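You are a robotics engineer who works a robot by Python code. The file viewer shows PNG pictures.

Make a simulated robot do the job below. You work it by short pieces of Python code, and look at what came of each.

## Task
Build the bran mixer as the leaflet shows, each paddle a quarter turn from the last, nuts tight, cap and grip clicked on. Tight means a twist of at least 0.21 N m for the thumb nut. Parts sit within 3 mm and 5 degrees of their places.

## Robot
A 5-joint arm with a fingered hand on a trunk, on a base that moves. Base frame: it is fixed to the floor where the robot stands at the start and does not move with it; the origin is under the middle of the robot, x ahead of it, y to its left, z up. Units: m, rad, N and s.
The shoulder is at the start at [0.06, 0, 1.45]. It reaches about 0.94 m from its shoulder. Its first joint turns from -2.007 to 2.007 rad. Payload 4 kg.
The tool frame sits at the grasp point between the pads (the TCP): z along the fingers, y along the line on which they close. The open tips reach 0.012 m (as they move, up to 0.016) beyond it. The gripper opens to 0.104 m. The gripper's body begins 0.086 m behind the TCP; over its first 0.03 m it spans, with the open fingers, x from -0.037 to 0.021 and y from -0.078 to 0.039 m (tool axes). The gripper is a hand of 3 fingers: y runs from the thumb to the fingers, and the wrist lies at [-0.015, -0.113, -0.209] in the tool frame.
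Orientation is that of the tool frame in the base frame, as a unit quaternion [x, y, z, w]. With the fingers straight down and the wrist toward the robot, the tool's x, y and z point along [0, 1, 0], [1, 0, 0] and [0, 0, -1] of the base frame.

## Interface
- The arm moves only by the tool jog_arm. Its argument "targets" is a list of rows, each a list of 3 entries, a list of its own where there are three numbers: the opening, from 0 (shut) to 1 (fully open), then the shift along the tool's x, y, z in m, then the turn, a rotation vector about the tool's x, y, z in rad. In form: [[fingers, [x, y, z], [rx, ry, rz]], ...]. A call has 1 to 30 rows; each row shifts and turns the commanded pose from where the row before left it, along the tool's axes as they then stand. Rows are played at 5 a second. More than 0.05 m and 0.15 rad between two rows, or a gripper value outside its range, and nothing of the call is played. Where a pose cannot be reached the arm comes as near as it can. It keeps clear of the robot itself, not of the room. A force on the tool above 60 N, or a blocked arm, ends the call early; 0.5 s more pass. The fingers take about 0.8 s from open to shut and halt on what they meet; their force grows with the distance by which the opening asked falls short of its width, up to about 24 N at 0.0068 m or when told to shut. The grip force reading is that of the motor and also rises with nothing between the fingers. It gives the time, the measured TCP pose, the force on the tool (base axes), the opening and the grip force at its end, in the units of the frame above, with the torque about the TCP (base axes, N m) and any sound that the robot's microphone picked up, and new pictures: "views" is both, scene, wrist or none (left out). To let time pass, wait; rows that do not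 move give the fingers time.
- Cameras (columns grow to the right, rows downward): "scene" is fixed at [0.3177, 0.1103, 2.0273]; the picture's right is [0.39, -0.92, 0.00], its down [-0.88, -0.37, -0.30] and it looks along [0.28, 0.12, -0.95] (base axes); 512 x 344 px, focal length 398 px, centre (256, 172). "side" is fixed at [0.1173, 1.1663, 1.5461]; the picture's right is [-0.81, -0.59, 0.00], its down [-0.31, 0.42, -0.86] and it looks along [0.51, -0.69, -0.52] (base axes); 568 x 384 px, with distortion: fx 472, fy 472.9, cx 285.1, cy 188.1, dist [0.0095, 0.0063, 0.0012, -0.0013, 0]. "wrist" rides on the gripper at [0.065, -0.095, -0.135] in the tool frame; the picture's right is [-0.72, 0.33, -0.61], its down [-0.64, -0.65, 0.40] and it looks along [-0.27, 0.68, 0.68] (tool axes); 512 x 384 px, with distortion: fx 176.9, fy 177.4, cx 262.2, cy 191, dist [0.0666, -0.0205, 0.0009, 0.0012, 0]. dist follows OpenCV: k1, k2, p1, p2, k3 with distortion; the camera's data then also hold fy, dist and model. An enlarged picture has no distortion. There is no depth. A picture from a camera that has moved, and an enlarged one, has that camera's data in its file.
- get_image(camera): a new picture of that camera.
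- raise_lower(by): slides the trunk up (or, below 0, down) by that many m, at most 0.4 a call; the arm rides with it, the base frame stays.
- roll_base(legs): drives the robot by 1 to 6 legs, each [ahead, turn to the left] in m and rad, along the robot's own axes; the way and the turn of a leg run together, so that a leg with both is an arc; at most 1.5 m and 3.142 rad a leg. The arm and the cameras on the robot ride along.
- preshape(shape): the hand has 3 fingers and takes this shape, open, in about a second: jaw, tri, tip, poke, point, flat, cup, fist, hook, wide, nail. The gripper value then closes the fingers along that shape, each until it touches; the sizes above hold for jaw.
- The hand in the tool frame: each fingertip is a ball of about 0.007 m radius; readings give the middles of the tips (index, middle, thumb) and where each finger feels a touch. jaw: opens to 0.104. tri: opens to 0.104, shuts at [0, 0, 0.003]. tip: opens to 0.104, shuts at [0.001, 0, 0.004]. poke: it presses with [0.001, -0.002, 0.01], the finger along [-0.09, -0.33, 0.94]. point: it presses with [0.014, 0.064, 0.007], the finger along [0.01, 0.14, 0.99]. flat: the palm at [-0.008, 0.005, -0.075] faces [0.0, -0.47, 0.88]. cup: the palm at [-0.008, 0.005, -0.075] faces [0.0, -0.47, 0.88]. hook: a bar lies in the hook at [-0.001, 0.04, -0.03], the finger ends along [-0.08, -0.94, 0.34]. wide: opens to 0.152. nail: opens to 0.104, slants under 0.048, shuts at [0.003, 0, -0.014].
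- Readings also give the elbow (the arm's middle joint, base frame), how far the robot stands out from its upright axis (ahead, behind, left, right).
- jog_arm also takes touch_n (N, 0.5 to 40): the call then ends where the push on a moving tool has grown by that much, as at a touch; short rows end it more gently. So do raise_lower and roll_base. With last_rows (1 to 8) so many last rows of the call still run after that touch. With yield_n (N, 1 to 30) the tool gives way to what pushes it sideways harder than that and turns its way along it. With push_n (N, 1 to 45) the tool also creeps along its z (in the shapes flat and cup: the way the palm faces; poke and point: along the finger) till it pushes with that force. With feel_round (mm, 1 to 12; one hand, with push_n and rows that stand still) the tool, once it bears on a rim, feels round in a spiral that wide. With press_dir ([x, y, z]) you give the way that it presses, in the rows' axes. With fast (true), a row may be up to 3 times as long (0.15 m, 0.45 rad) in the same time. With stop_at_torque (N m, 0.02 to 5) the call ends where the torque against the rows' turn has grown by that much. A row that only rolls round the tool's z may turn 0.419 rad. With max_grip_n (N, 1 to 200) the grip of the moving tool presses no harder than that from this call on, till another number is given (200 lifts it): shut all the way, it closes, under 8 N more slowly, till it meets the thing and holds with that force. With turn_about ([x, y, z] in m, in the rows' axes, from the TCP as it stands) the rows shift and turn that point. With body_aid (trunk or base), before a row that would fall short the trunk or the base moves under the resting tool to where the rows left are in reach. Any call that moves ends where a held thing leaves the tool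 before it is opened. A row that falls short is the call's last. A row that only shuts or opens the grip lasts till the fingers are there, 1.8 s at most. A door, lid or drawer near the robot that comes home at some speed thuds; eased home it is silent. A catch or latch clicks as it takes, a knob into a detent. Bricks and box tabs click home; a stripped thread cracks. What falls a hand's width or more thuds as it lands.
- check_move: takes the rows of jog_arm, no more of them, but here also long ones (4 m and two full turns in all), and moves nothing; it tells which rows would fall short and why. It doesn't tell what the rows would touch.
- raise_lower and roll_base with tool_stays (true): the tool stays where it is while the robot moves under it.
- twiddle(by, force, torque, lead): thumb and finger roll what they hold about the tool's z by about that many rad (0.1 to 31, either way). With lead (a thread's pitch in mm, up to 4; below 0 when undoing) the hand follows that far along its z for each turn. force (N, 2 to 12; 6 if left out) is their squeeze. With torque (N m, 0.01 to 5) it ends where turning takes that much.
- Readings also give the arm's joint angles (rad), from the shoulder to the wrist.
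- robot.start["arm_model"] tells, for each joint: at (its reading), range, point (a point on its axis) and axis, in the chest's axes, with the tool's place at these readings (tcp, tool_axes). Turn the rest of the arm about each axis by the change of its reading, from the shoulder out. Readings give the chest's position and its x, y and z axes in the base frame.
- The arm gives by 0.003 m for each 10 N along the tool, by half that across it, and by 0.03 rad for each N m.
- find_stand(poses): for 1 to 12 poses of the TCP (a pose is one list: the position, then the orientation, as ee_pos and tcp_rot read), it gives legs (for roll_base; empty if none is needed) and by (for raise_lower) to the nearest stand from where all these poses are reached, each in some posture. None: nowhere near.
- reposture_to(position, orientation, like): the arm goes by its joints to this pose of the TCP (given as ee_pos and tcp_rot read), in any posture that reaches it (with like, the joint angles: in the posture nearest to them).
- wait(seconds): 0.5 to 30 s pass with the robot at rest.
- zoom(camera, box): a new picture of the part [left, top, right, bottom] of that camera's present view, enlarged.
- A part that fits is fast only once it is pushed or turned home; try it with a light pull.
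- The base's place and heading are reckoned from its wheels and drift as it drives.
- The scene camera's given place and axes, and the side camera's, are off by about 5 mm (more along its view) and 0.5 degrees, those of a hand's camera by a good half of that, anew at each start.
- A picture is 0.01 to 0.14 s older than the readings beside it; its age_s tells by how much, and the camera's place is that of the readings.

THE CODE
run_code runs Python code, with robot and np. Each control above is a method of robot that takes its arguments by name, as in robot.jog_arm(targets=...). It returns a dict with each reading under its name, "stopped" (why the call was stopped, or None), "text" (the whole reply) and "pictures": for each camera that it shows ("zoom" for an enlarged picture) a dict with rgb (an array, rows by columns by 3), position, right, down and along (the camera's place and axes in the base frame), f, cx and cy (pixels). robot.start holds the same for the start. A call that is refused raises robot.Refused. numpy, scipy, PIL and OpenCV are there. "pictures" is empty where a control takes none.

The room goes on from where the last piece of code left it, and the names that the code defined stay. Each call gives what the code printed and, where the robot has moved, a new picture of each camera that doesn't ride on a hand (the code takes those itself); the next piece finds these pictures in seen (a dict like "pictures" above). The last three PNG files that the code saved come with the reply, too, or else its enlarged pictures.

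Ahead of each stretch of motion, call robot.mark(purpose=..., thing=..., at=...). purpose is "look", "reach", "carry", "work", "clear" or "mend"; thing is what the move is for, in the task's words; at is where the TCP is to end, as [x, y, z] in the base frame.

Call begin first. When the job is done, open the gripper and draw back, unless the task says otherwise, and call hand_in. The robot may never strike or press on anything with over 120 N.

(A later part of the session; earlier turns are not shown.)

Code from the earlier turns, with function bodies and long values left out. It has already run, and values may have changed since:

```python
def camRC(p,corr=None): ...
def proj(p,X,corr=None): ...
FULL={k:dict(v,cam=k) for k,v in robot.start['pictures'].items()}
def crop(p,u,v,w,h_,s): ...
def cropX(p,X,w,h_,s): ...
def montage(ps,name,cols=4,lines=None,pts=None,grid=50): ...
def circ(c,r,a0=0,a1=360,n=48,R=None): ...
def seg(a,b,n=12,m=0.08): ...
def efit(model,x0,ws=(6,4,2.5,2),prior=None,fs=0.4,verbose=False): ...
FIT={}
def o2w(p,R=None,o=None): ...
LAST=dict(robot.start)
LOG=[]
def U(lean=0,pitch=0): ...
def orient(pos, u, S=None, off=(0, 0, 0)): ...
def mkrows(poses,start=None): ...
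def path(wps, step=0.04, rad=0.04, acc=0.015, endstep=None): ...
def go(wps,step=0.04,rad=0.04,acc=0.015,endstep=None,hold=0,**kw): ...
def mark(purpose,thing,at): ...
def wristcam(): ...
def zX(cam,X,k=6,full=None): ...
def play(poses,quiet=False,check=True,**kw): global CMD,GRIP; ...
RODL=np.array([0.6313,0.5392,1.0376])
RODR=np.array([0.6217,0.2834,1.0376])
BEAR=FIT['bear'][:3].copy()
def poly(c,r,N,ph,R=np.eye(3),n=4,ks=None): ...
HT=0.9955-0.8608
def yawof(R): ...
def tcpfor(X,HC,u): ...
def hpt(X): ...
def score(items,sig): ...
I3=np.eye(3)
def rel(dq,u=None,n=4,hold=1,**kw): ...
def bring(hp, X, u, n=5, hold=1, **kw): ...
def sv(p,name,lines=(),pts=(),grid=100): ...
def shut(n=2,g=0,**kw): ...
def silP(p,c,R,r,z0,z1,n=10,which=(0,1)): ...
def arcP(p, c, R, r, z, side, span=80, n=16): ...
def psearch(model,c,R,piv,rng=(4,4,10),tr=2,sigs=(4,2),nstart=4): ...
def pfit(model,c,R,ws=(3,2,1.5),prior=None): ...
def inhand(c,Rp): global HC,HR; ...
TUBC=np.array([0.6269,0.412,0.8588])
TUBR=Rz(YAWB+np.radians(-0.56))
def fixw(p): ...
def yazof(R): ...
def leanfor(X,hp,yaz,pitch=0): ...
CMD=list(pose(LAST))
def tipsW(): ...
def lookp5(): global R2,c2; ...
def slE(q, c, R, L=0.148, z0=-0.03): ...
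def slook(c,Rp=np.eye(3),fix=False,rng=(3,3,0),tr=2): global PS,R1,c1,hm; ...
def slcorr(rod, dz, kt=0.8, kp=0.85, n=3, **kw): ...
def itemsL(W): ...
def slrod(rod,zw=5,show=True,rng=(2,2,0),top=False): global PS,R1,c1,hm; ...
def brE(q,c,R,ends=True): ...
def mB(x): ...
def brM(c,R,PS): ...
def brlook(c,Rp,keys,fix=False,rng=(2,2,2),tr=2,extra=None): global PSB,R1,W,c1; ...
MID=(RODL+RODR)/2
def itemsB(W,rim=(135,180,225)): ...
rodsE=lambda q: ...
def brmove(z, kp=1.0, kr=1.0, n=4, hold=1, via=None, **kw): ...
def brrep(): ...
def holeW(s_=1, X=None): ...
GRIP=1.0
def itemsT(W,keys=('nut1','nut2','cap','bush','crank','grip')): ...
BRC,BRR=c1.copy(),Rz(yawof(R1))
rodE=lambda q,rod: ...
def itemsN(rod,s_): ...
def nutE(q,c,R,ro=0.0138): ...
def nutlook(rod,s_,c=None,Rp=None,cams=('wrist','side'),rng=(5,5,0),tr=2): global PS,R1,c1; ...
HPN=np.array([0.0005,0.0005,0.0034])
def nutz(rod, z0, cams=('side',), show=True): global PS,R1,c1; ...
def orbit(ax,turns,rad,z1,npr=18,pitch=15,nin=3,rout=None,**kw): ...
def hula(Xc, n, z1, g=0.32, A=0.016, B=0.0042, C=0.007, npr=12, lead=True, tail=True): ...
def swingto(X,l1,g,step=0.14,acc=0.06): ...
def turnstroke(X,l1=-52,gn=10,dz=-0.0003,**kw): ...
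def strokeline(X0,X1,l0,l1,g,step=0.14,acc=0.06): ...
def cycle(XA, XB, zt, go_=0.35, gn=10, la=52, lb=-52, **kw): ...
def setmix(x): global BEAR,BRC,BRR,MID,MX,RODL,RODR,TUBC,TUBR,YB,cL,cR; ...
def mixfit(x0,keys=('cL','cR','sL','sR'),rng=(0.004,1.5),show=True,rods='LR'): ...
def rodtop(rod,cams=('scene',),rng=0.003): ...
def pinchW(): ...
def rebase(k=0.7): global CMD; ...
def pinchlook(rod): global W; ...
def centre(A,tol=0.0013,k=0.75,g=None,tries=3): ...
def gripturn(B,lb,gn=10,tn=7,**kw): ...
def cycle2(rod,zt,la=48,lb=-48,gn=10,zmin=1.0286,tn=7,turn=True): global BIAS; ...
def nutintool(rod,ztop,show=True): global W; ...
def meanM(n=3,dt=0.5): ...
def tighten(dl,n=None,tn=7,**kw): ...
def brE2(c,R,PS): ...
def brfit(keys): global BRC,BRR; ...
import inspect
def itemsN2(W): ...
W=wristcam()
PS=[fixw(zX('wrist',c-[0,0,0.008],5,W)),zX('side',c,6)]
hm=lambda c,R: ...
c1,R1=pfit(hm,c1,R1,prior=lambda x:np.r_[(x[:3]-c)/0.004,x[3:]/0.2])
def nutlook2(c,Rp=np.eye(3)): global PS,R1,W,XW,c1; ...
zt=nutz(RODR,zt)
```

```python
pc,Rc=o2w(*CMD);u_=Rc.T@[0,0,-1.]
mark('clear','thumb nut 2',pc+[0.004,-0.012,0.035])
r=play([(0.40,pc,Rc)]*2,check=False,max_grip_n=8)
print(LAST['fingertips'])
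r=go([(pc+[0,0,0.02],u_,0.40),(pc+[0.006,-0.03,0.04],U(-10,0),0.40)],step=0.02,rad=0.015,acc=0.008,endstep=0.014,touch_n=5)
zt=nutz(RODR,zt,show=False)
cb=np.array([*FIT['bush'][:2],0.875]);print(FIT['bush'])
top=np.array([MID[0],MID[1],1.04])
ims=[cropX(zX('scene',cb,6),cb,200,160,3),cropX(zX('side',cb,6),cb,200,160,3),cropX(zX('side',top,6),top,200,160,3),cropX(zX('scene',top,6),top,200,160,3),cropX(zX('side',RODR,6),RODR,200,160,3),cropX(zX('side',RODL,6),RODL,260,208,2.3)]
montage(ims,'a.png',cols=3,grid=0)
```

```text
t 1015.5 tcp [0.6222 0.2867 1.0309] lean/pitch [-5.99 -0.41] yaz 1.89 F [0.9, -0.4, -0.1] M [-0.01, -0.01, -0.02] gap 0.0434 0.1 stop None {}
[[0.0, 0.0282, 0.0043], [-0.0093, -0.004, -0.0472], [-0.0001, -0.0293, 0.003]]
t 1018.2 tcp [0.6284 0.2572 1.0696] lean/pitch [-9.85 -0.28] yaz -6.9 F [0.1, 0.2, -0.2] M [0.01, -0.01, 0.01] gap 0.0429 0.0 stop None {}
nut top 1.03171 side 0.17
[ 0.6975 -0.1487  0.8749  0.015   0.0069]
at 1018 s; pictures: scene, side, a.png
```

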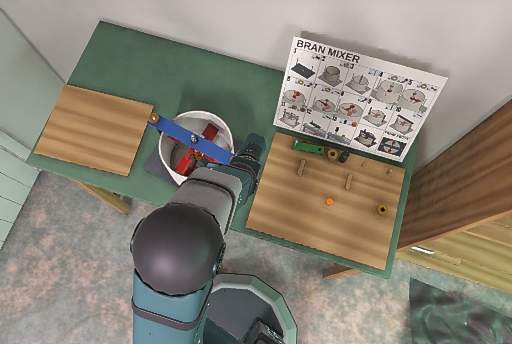

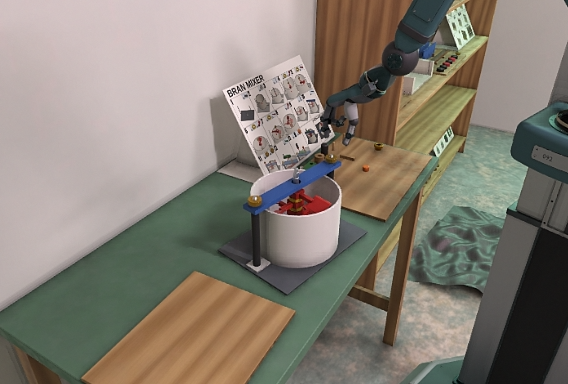

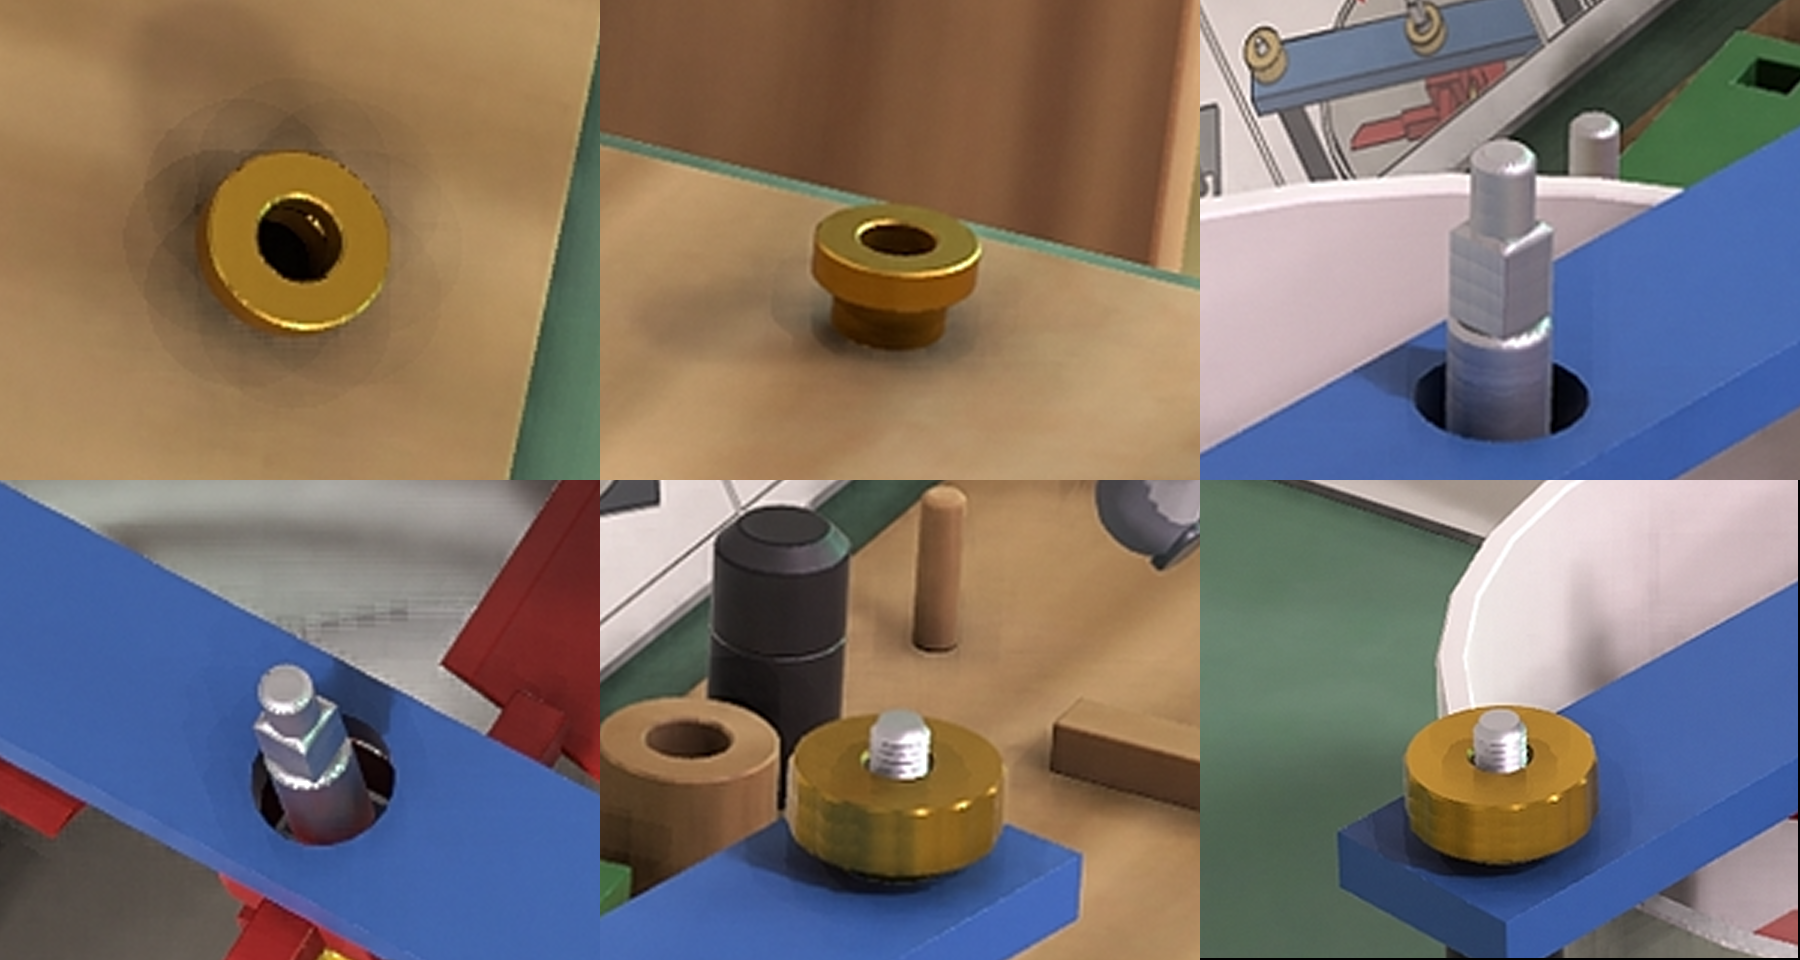

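```python
top=np.array([MID[0],MID[1],1.035])
PT=[zX('scene',top,6),zX('side',top,6)]
def topE(q,c,yaw,d=np.array([0,0,1.])):
    # c: top centre of the shaft
    e1=np.array([np.cos(yaw),np.sin(yaw),0]);e1-=d*(e1@d);e1/=np.linalg.norm(e1);R=np.stack([e1,np.cross(d,e1),d],1)
    L=[circ(c,0.0031,n=16,R=R)]+silP(q,c,R,0.004,-0.009,-0.0015,5)+silP(q,c,R,0.006,-0.034,-0.025,6)
    v=(camRC(q)[1]-c)@R
    for sx in(1,-1):
        for sy in(1,-1):
            if sx*v[0]>0 or sy*v[1]>0:L.append(seg(c+R@[sx*0.0045,sy*0.0045,-0.0112],c+R@[sx*0.0045,sy*0.0045,-0.022],6))
    return L
def dirof(c):
    d=c-np.array([BEAR[0],BEAR[1],0.868]);return d/np.linalg.norm(d)
def topfit(PT,c0,yaw0,rng=0.006,dyaw=8):
    g=np.arange(-rng,rng+1e-6,0.001)
    G=max((score([(q,np.concatenate(topE(q,c0+[a,b,0],yaw0)),1) for q in PT],2),a,b) for a in g for b in g)
    c=c0+[G[1],G[2],0]
    G=max((score([(q,np.concatenate(topE(q,c,yaw0+np.radians(a),dirof(c))),1) for q in PT],1.2),a) for a in np.arange(-dyaw,dyaw+.1,1.5))
    x=efit(lambda x:[(q,Q) for q in PT for Q in topE(q,x[:3],x[3],dirof(x[:3]))],[*c,yaw0+np.radians(G[1])],ws=(2,1.5),verbose=True)
    print('shaft top',x[:3].round(4),'yaw',np.degrees(x[3]).round(2));return x[:3],x[3]
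ST,SY=topfit(PT,np.array([MID[0],MID[1],1.052]),np.radians(83.2))
def holeE(q,c):return [arcP(q,c,I3,0.0108,0,1,115,30)]
xh=efit(lambda x:[(q,Q) for q in PT for Q in holeE(q,np.array([x[0],x[1],1.0172]))],BRC[:2],ws=(3,2,1.5),verbose=True);HOLE=np.r_[xh,1.0172];print('hole',HOLE,'BRC',BRC,'BEAR',BEAR)
def bushE(q,c,R,rb=0.0102,hf=0.008,H=0.0177):
    return [circ(c,0.0143,n=36,R=R),circ(c,0.0069,n=24,R=R),arcP(q,c,R,0.015,-hf+0.0005,1,75),arcP(q,c,R,rb-0.0005,-H,1,65)]+silP(q,c,R,rb,-H+0.001,-H+0.004,3)
PB=[zX('scene',cb,6),zX('side',cb,6)]
ims=[cropX(q,top,160,160,4) for q in PT]+[cropX(PB[1],cb-[0,0,0.008],100,100,6.4)]
montage(ims,'a.png',cols=3,grid=0,lines={0:topE(PT[0],ST,SY,dirof(ST))+holeE(PT[0],HOLE),1:topE(PT[1],ST,SY,dirof(ST))+holeE(PT[1],HOLE),2:bushE(PB[1],cb,I3)})
```

```text
med res px 0.41 inl 0.62
shaft top [0.6349 0.4149 1.0526] yaw 82.51
med res px 0.33 inl 0.95
hole [0.6353 0.4141 1.0172] BRC [0.6351 0.4132 1.0172] BEAR [0.6353 0.4146 0.8809]
at 1018 s; pictures: a.png
```

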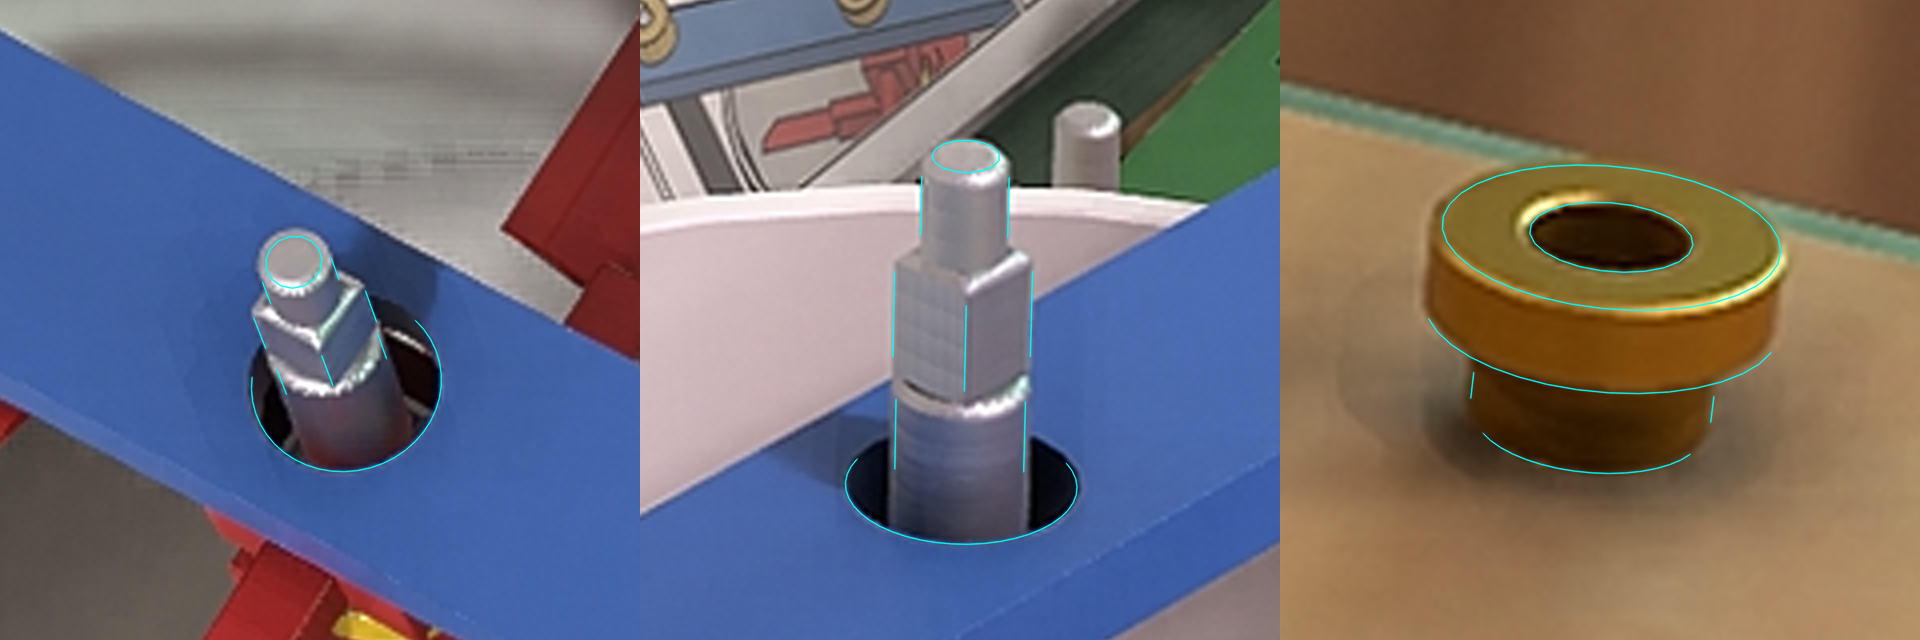

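```python
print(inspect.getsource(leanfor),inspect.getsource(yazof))
from scipy.optimize import brentq
def yazat(X,l,hp=HPN):
    R=orient(np.asarray(X),U(l,0),None,hp);return np.degrees(np.arctan2(R[1,1],R[0,1]))
LB=brentq(lambda l:yazat([MID[0],MID[1],1.036],l)-(-7.5),-50,50);print('lean',LB)
ub=U(LB,0)
XBU=np.array([cb[0],cb[1],0.8712])
q=tcpfor(XBU,HPN,ub)
ps=path([(q+[0,0.03,0.075],ub,0.40),(q+[0,0,0.026],ub,0.40)],step=0.046,rad=0.05,acc=0.016,endstep=0.008)
rows,_=mkrows(ps[:30]);print(len(ps),robot.check_move(targets=rows)['text'][:300])
R_=ps[-1][2];p_=ps[-1][1]
for nm,v in dict(cam=[0.065,-0.095,-0.135],wrist=[-0.015,-0.113,-0.209],b1=[-0.037,0.039,-0.1],b2=[-0.037,-0.078,-0.1]).items():print(nm,p_+R_@np.array(v))
sc=seen['scene']
def bp(p,u,v,z):
    R,C=camRC(p);d=R@np.array([(u-p['cx'])/p['f'],(v-p['cy'])/p['f'],1]);return C+d*(z-C[2])/d[2]
for uv in[(397,258),(410,250),(415,160),(421,178)]:print(uv,bp(FULL['scene'],*uv,0.86),bp(FULL['scene'],*uv,0.0))
```

```text
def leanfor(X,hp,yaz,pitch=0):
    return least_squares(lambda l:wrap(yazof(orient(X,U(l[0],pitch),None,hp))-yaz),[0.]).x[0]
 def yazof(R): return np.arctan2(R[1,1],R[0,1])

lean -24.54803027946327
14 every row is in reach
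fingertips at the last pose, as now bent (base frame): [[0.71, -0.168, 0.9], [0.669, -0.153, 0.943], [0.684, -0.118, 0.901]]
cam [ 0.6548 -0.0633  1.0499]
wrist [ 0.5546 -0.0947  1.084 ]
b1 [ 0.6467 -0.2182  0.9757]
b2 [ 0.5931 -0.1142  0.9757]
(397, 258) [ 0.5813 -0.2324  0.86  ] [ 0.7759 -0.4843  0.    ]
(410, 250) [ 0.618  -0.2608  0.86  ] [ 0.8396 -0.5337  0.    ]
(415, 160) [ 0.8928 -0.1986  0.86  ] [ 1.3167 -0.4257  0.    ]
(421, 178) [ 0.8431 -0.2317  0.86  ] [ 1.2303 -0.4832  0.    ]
at 1018 s; pictures: scene, side
```

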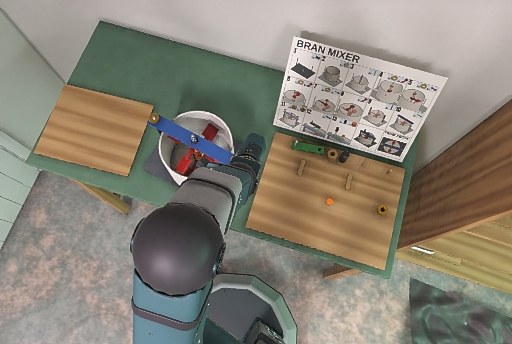

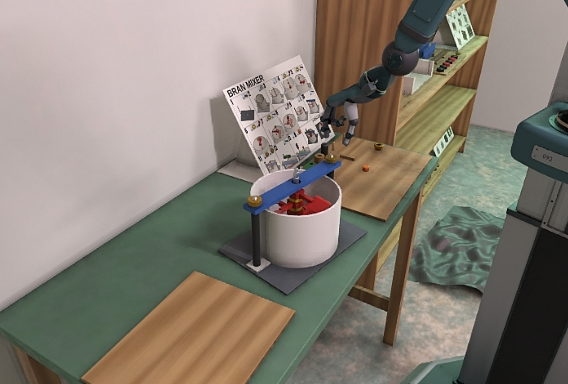

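```python
mark('reach','bush',q)
r=play(ps)
def bushlook(c,Rp=np.eye(3),cams=('wrist','side'),rng=(0.1,0.1,0),tr=4,fix=None,extra=None,zw=5):
    global W,PS,c1,R1
    W=wristcam()
    PS=[(zX('wrist',c-[0,0,0.008],zw,W) if not fix else fixw(zX('wrist',c-[0,0,0.008],zw,W))) if k=='wrist' else zX(k,c,6) for k in cams]
    hm=lambda c,R:[(q,Q) for q in PS for Q in bushE(q,c,R)]
    c1,R1=psearch(hm,c,Rp,c,rng=rng,tr=tr,nstart=2);c1,R1=pfit(hm,c1,R1,prior=lambda x:np.r_[(x[:3]-c)/0.004,x[3:]/(0.2 if rng[0]>1 else 0.002)])
    ims=[crop(q,256,192,512,384,1.8) if q['cam']=='wrist' else cropX(q,c1-[0,0,0.01],230,192,3.6) for q in PS]
    montage(ims,'a.png',cols=2,lines={i:bushE(q,c1,R1)+(extra(q) if extra else []) for i,q in enumerate(PS)},grid=0)
    print('bush top',c1.round(4),'tilt',np.degrees(R1[:2,2]).round(2))
bushlook(cb,cams=('wrist',))
print(pinchW())
```

```text
t 1021.4 tcp [ 0.6969 -0.148   0.9018] lean/pitch [-24.5    0.12] yaz -62.47 F [-1.1, -0.2, -0.1] M [0.0, 0.02, 0.01] gap 0.0428 0.0 stop None {}
med res px 0.21 inl 0.67
bush top [ 0.6972 -0.1464  0.8794] tilt [-1.86 -0.71]
[ 0.6987 -0.1476  0.8989]
at 1021 s; pictures: scene, side, a.png
```

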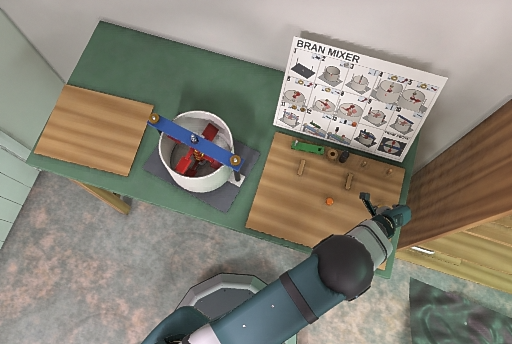

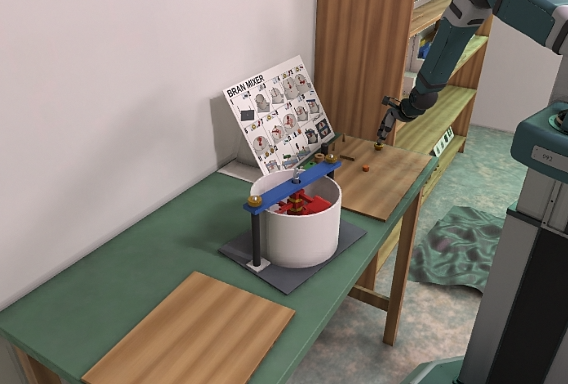

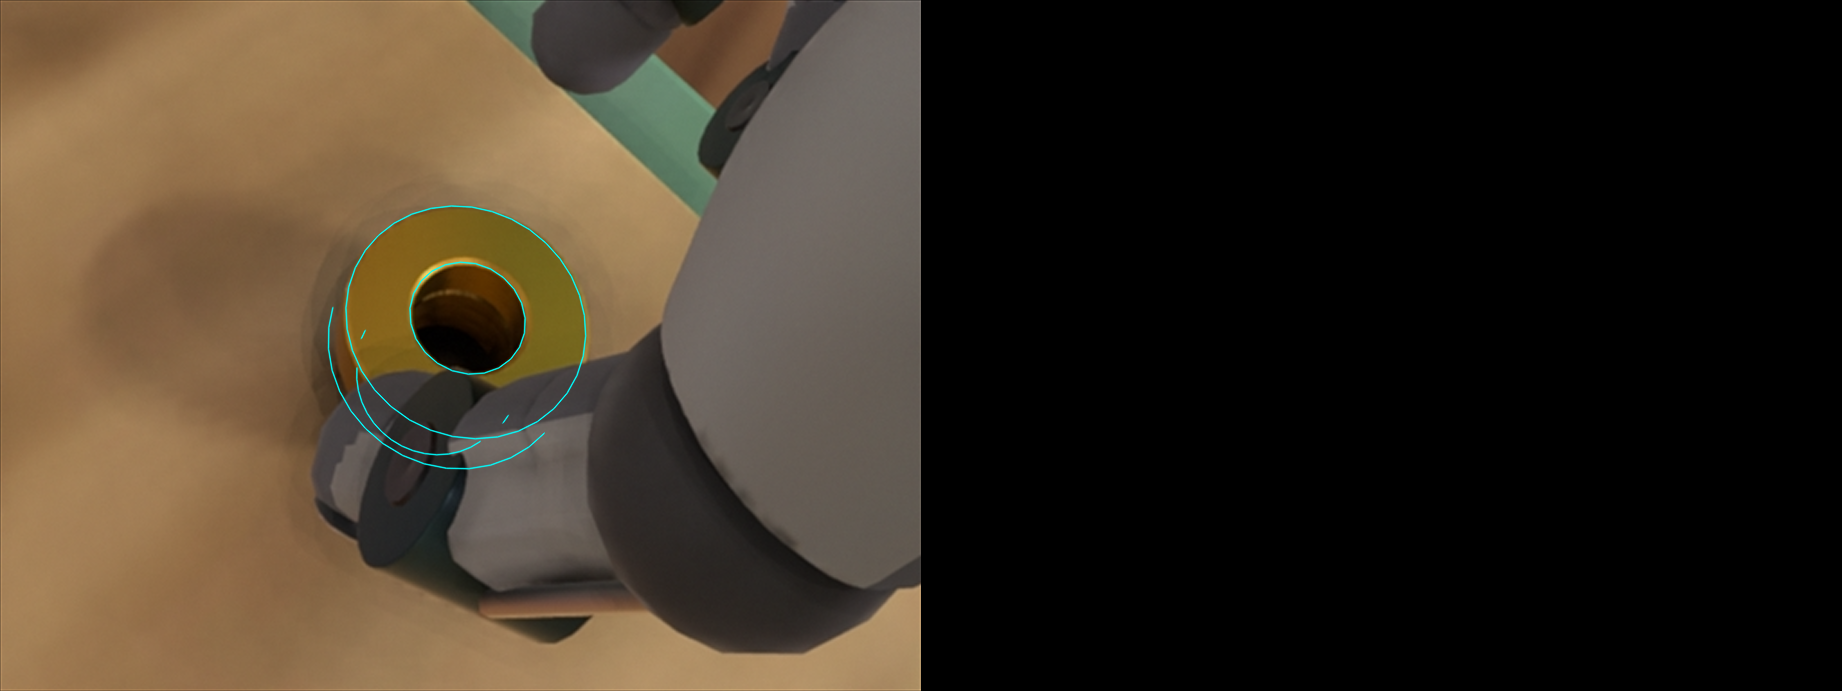

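```python
XBU=np.array([0.6981,-0.1486,0.8712])
r=bring(HPN,XBU+[0,0,0.0005],ub,n=5,hold=1,touch_n=4)
print(pinchW(),[t.round(4) for t in tipsW()])
W=wristcam();w=zX('wrist',cb,5,W);sd=zX('side',cb,6);T_=tipsW()
def ballE(q,c,r=0.007):
    v=camRC(q)[1]-c;v/=np.linalg.norm(v);a=np.cross(v,[0,0,1.]);a/=np.linalg.norm(a);return circ(c,r,n=24,R=np.stack([a,np.cross(v,a),v],1))
montage([crop(w,256,192,512,384,1.8),cropX(sd,cb,150,130,5.3)],'a.png',cols=2,grid=0,lines={i:bushE(q,cb,I3)[:3]+[ballE(q,T_[0]),ballE(q,T_[2])] for i,q in enumerate([w,sd])})
```

```text
t 1023.6 tcp [ 0.6978 -0.1484  0.8746] lean/pitch [-24.61   0.12] yaz -62.58 F [0.1, 0.2, 0.1] M [0.02, 0.02, 0.01] gap 0.0428 0.0 stop None {}
[ 0.6997 -0.148   0.8717] [array([ 0.7123, -0.1726,  0.8706]), array([ 0.671 , -0.1579,  0.9136]), array([ 0.6853, -0.1219,  0.8718])]
at 1024 s; pictures: scene, side, a.png
```

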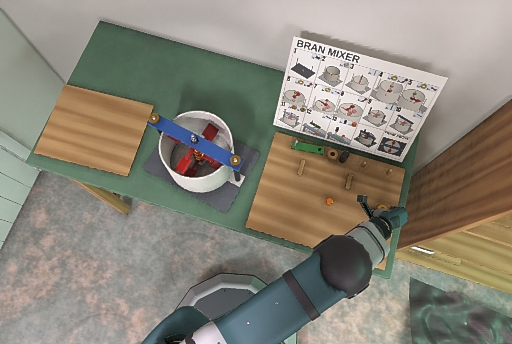

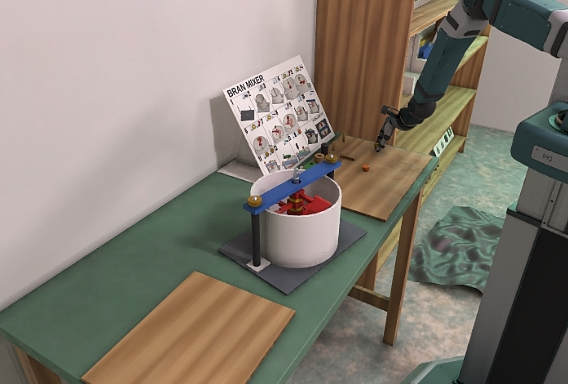

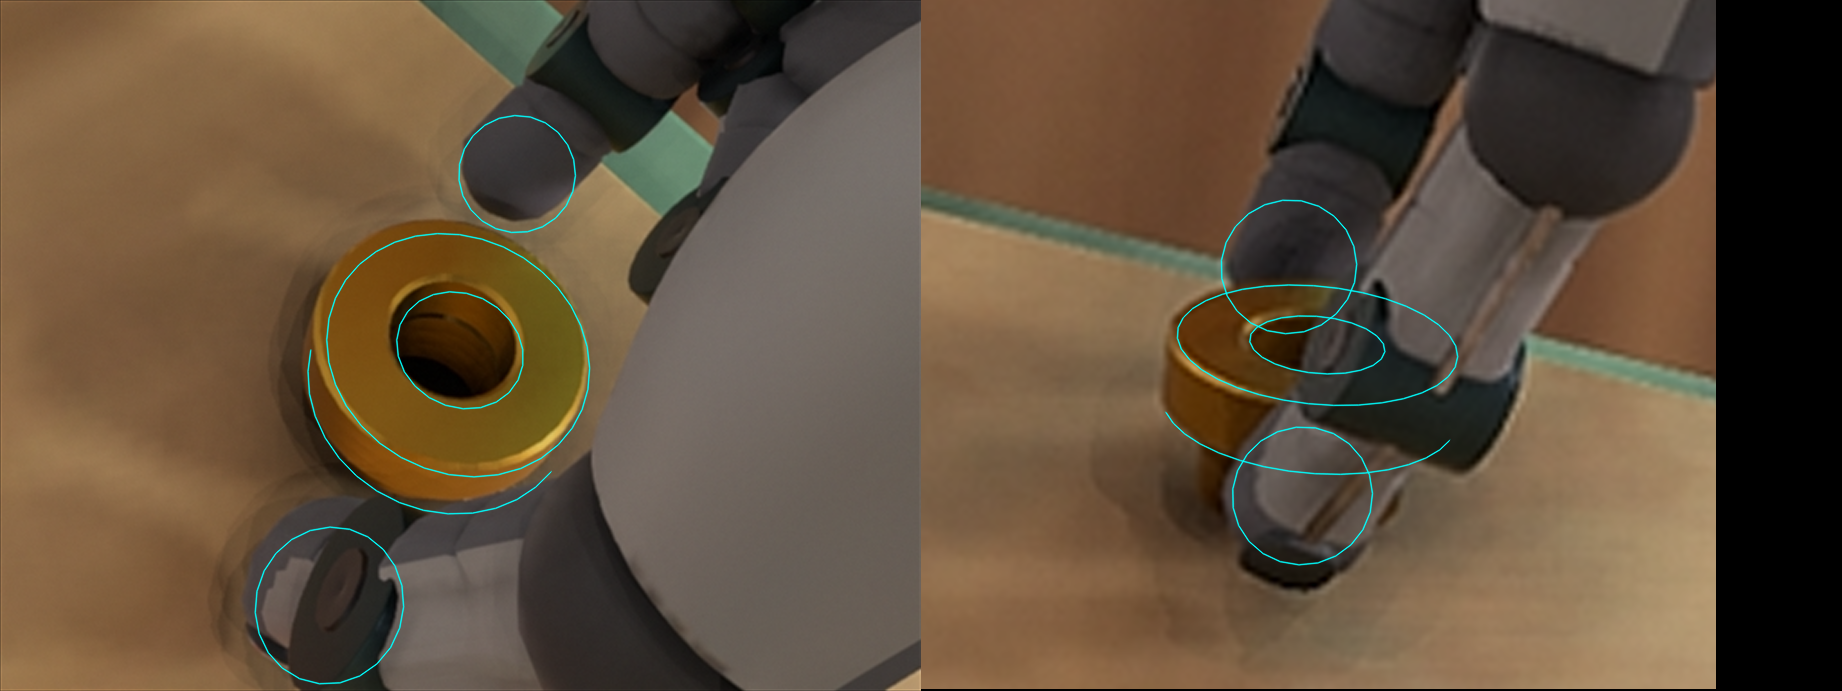

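```python
r=rel([-0.0009,-0.0005,-0.0003],n=1,hold=0,g=0.33)
print(pinchW())
r=shut(2,g=0,max_grip_n=8)
if LAST['finger_force']<5:r=shut(2,g=0)
print(LAST['fingertips'],pinchW())
mark('carry','bush',[HOLE[0],HOLE[1],1.03])
p0=o2w(*CMD)[0];r=go([(p0+[0,0,0.012],ub),(p0+[-0.003,0.012,0.034],ub)],step=0.012,rad=0.006,acc=0.004,endstep=0.008);print(LAST['fingertips'])
bushlook(pinchW()+[0,0,0.0036],rng=(8,8,0),tr=2);inhand(c1,R1);print(pinchW())
```

```text
t 1024.3 tcp [ 0.6973 -0.1491  0.8735] lean/pitch [-24.61   0.12] yaz -62.58 F [-0.5, 0.2, -0.1] M [0.02, -0.02, 0.0] gap 0.0338 0.1 stop None {}
[ 0.6992 -0.1487  0.8706]
t 1026.0 tcp [ 0.6974 -0.1491  0.8734] lean/pitch [-24.61   0.12] yaz -62.58 F [0.1, -0.1, -0.8] M [0.0, -0.04, 0.02] gap 0.0238 7.6 stop None {'touch': [[0.0001, 0.0144, 0.0032], None, [-0.0011, -0.0142, 0.0019]]}
[[0.0004, 0.0191, 0.0042], [-0.0099, -0.0031, -0.0551], [0.0006, -0.0184, 0.0023]] [ 0.6993 -0.1487  0.8705]
t 1026.2 tcp [ 0.6974 -0.1491  0.8735] lean/pitch [-24.61   0.12] yaz -62.58 F [0.3, 0.5, -0.2] M [0.0, -0.01, 0.01] gap 0.0238 8.2 stop None {'touch': [[0.0004, 0.0141, 0.0037], None, [-0.001, -0.0136, 0.002]]}
t: 1026.2
ee_pos: [0.6956, -0.1448, 0.875]
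tcp_rot: [0.95, 0.229, 0.207, -0.051]
ft_force: [0.3, 0.5, -0.2]
moment: [0.0, -0.01, 0.01]
finger_gap: 0.0238
finger_force: 8.2
shape: tip
fingertips: [[0.0004, 0.0191, 0.0042], [-0.0093, -0.0021, -0.0552], [0.0006, -0.0184, 0.0023]]
touch: [[0.0004, 0.0141, 0.0037], -, [-0.001, -0.0136, 0.002]]
joint angles: [1.958, 1.257, 0.0, 1.506, 0.0, -0.377, 0.651]
elbow: [0.418, 0.0035, 1.3744]
out of reach, approached as far as the arm can: row 1 (row 1: joint 1 at its end (1 is at the shoulder); short by 0.005 m and 0.0 rad)
joints allow a turn about the tool's z of: [0.0, 0.0]
trunk travel left (down, up): [-0.819, 0.171]
robot x, y, heading: [0.1285, 0.1308, 1.366]
stands out: [0.286, 0.286, 0.326, 0.639]
chest position: [0.1277, 0.1316, 1.3064]
chest axes: [[0.2013, 0.9795, 0.0001], [-0.9795, 0.2013, 0.0001], [0.0001, -0.0001, 1.0]]
[[0.0004, 0.0191, 0.0042], [-0.0093, -0.0021, -0.0552], [0.0006, -0.0184, 0.0023]]
med res px 0.38 inl 0.65
bush top [ 0.6994 -0.1494  0.8755] tilt [ 0.09 -0.07]
c [ 0.6994 -0.1494  0.8755] up [ 0.0016 -0.0012  1.    ] yaw 3.86 | in hand [ 0.0024  0.0012 -0.0012] lean/pitch [-24.66   0.02] yaw 66.44
[ 0.6993 -0.1487  0.8706]
at 1026 s; pictures: scene, side, a.png
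```

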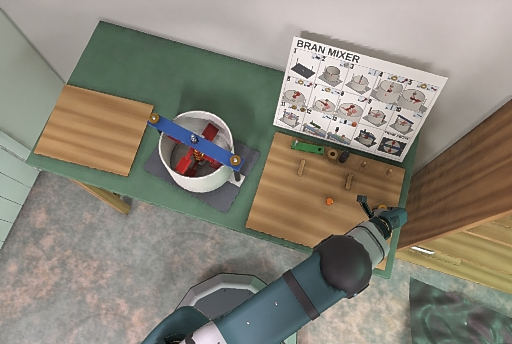

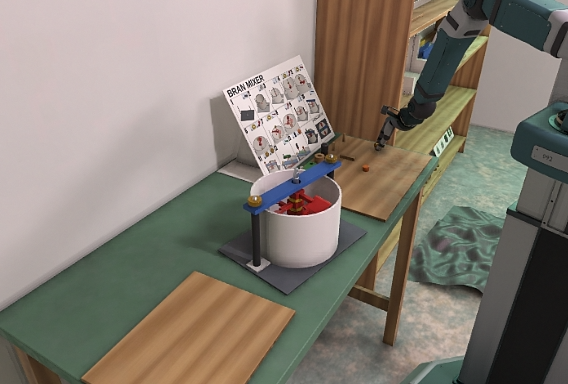

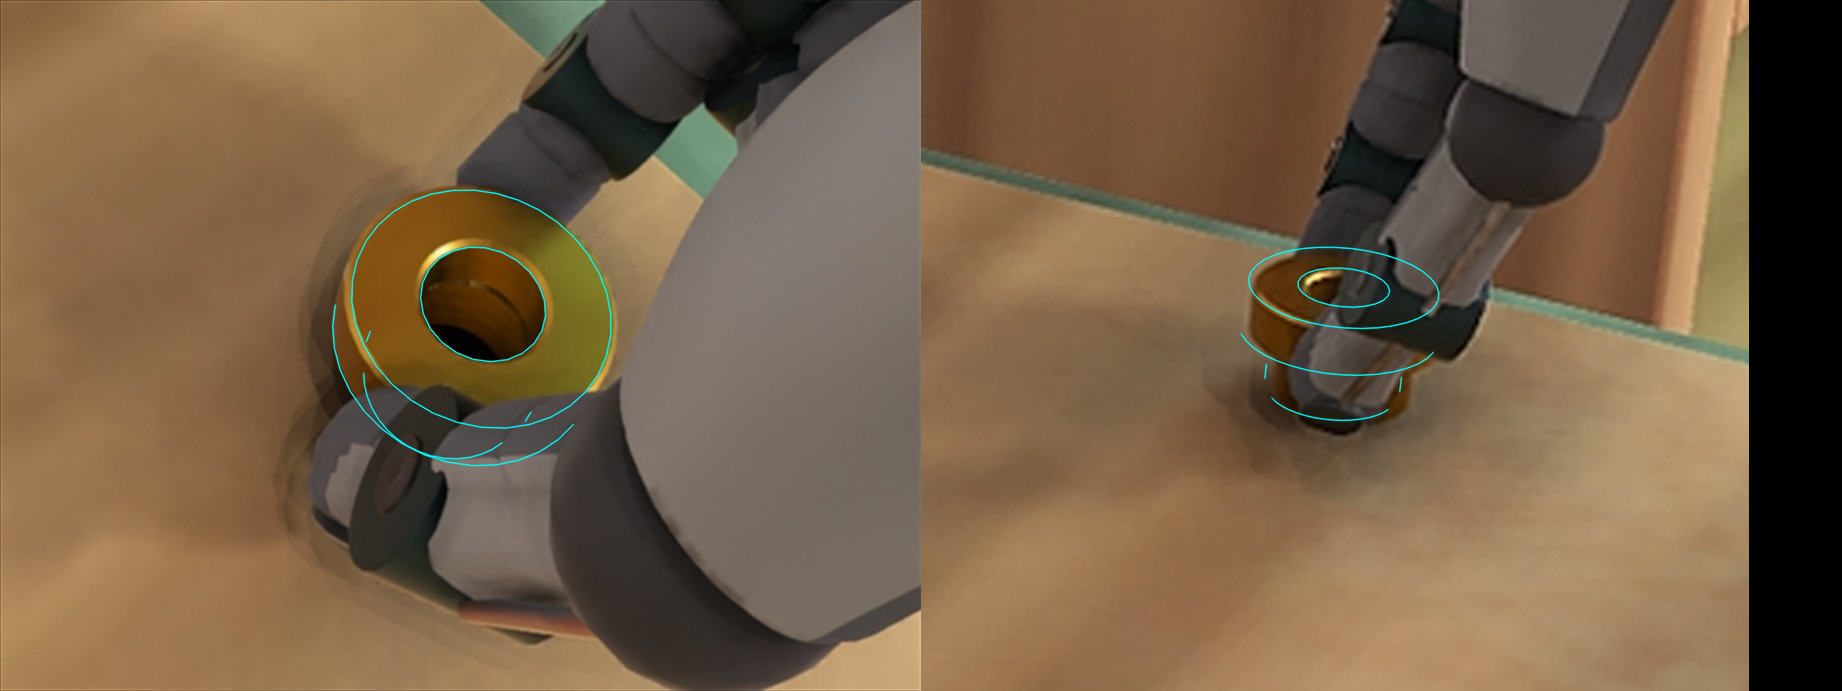

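```python
p0=o2w(*CMD)[0];print(p0,GRIP)
lf=np.array([np.cos(np.radians(57)),np.sin(np.radians(57)),0])
ps=path([(p0+lf*0.005+[0,0,0.012],ub,0),(p0+lf*0.02+[0,0,0.036],ub,0)],step=0.012,rad=0.006,acc=0.004,endstep=0.008)
rows,_=mkrows(ps);t=robot.check_move(targets=rows)['text'];print(t[:400],rows[0])
if 'every row is in reach' in t:
    r=play(ps);print(LAST['fingertips'],LAST['joint angles'])
    bushlook(pinchW()+[0,0,0.0042],rng=(8,8,0),tr=2);inhand(c1,R1);print(pinchW())
```

```text
[ 0.6974 -0.1491  0.8735] 0.0
every row is in reach
fingertips at the last pose, as now bent (base frame): [[0.718, -0.143, 0.908], [0.678, -0.139, 0.959], [0.699, -0.11, 0.91]] [0.0, [0.0025829704958872306, -0.0007197521561760064, -0.002624845877711626], [-0.0006449973613610679, -0.0003297360947255872, -4.2593785368124325e-05]]
t 1027.6 tcp [ 0.7096 -0.1317  0.9089] lean/pitch [-24.82   0.06] yaz -60.89 F [-1.1, 0.0, 0.5] M [0.04, 0.0, -0.01] gap 0.0237 7.5 stop None {'touch': [[-0.0001, 0.0144, 0.0038], None, [-0.0013, -0.014, 0.0028]]}
[[0.0004, 0.0191, 0.0042], [-0.0094, -0.0033, -0.0582], [0.0006, -0.0184, 0.0023]] [1.927, 1.166, 0.0, 1.566, 0.0, -0.349, 0.656]
med res px 0.42 inl 0.58
bush top [ 0.7099 -0.1323  0.9105] tilt [-0.32 -0.33]
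c [ 0.7099 -0.1323  0.9105] up [-0.0056 -0.0057  1.    ] yaw -0.22 | in hand [ 0.0007  0.0006 -0.0015] lean/pitch [-24.38  -0.07] yaw 60.67
[ 0.7115 -0.1313  0.906 ]
at 1028 s; pictures: scene, side, a.png
```

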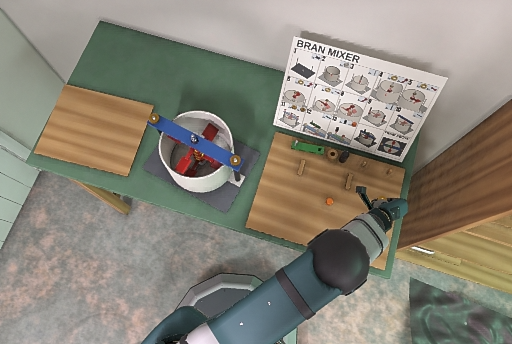

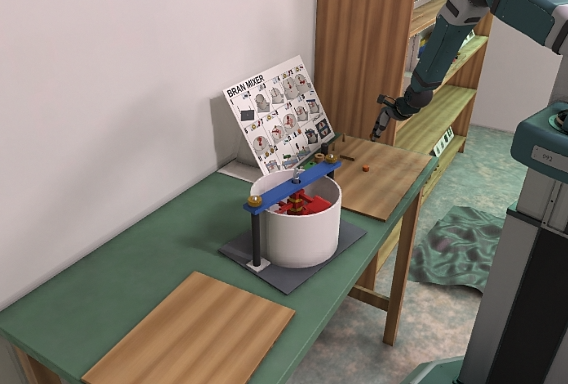

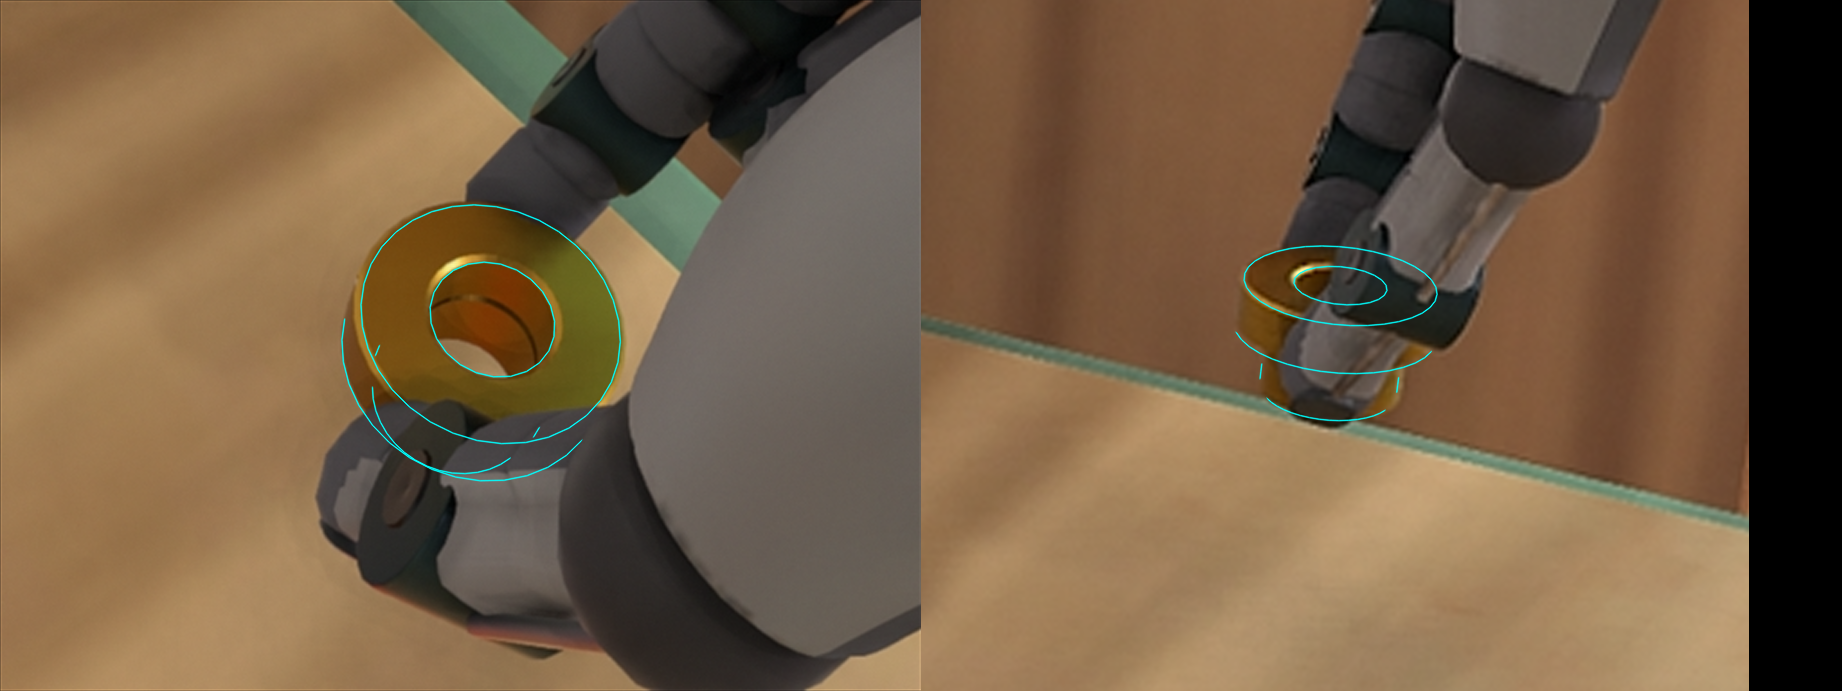

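```python
HCB=np.array([0.0016,0.0009,-0.0013])
q=tcpfor(np.array([ST[0],ST[1],1.0785]),HCB,ub)
r=go([([0.70,0.0,1.03],ub),([0.67,0.2,1.095],ub),(q+[0.002,-0.02,0.008],ub),(q,ub)],step=0.044,rad=0.08,acc=0.012,endstep=0.006,hold=1)
print(LAST['fingertips'],pinchW())
def itemsS(W,extra=True):
    it=[];P=lambda *v:BRC+BRR@np.array(v)
    def inv(X):
        R,C=camRC(W)
        if ((X-C)@R)[2]<0.03:return False
        u,v=proj(W,X);return 12<u<500 and 12<v<372
    for rod,zn in((RODL,1.0312),(RODR,1.0315)):
        cn=np.array([rod[0],rod[1],zn])
        if inv(cn):it.append((zX('wrist',cn,6,W),(lambda cn,rod:lambda q:[circ(cn,0.0138,n=32),arcP(q,cn,I3,0.0138,-0.010,1,70),circ(rod,0.003,n=12)])(cn,rod)))
    t=TUBC+[0,0,HT]
    for a in(90,125,160,200,235):
        k0=int(round((a-np.degrees(yawof(TUBR)))/11.25));ks=[k%32 for k in range(k0-1,k0+2)];X=t+TUBR@[0.1*np.cos(np.radians(k0*11.25)),0.1*np.sin(np.radians(k0*11.25)),0]
        if a!=90 and inv(X):it.append((zX('wrist',X,4,W),poly(t,0.1026,32,0,TUBR,4,ks)+poly(t,0.0986,32,0,TUBR,4,ks)))
    if extra:it.append((zX('wrist',HOLE,6,W),lambda q:[arcP(q,HOLE,I3,0.0108,0,1,100,24)]+silP(q,HOLE,I3,0.0065,0.0,0.010,5)))
    return it
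W=wristcam();w=zX('wrist',ST,3.5,W);sd=zX('side',ST,6)
c=pinchW()+[0,0,0.0045]
montage([crop(w,256,192,512,384,1.8),cropX(sd,ST+[0,0,0.005],200,192,3.6)],'a.png',cols=2,grid=0,lines={i:bushE(q_,c,I3)+topE(q_,ST,SY)+holeE(q_,HOLE) for i,q_ in enumerate([w,sd])})
sv(crop(W,256,192,512,384,2),'b.png',grid=0)
```

```text
t 1032.1 tcp [0.6367 0.4159 1.0781] lean/pitch [-24.66  -0.26] yaz -7.25 F [1.3, 0.8, -0.5] M [-0.04, 0.02, -0.03] gap 0.0236 7.9 stop None {'touch': [[0.0006, 0.0144, 0.0035], None, [-0.0012, -0.0135, 0.0029]]}
[[0.0001, 0.0182, 0.0043], [-0.0085, -0.0015, -0.0594], [-0.0014, -0.0202, 0.0032]] [0.6374 0.4177 1.0752]
at 1032 s; pictures: scene, side, a.png, b.png
```

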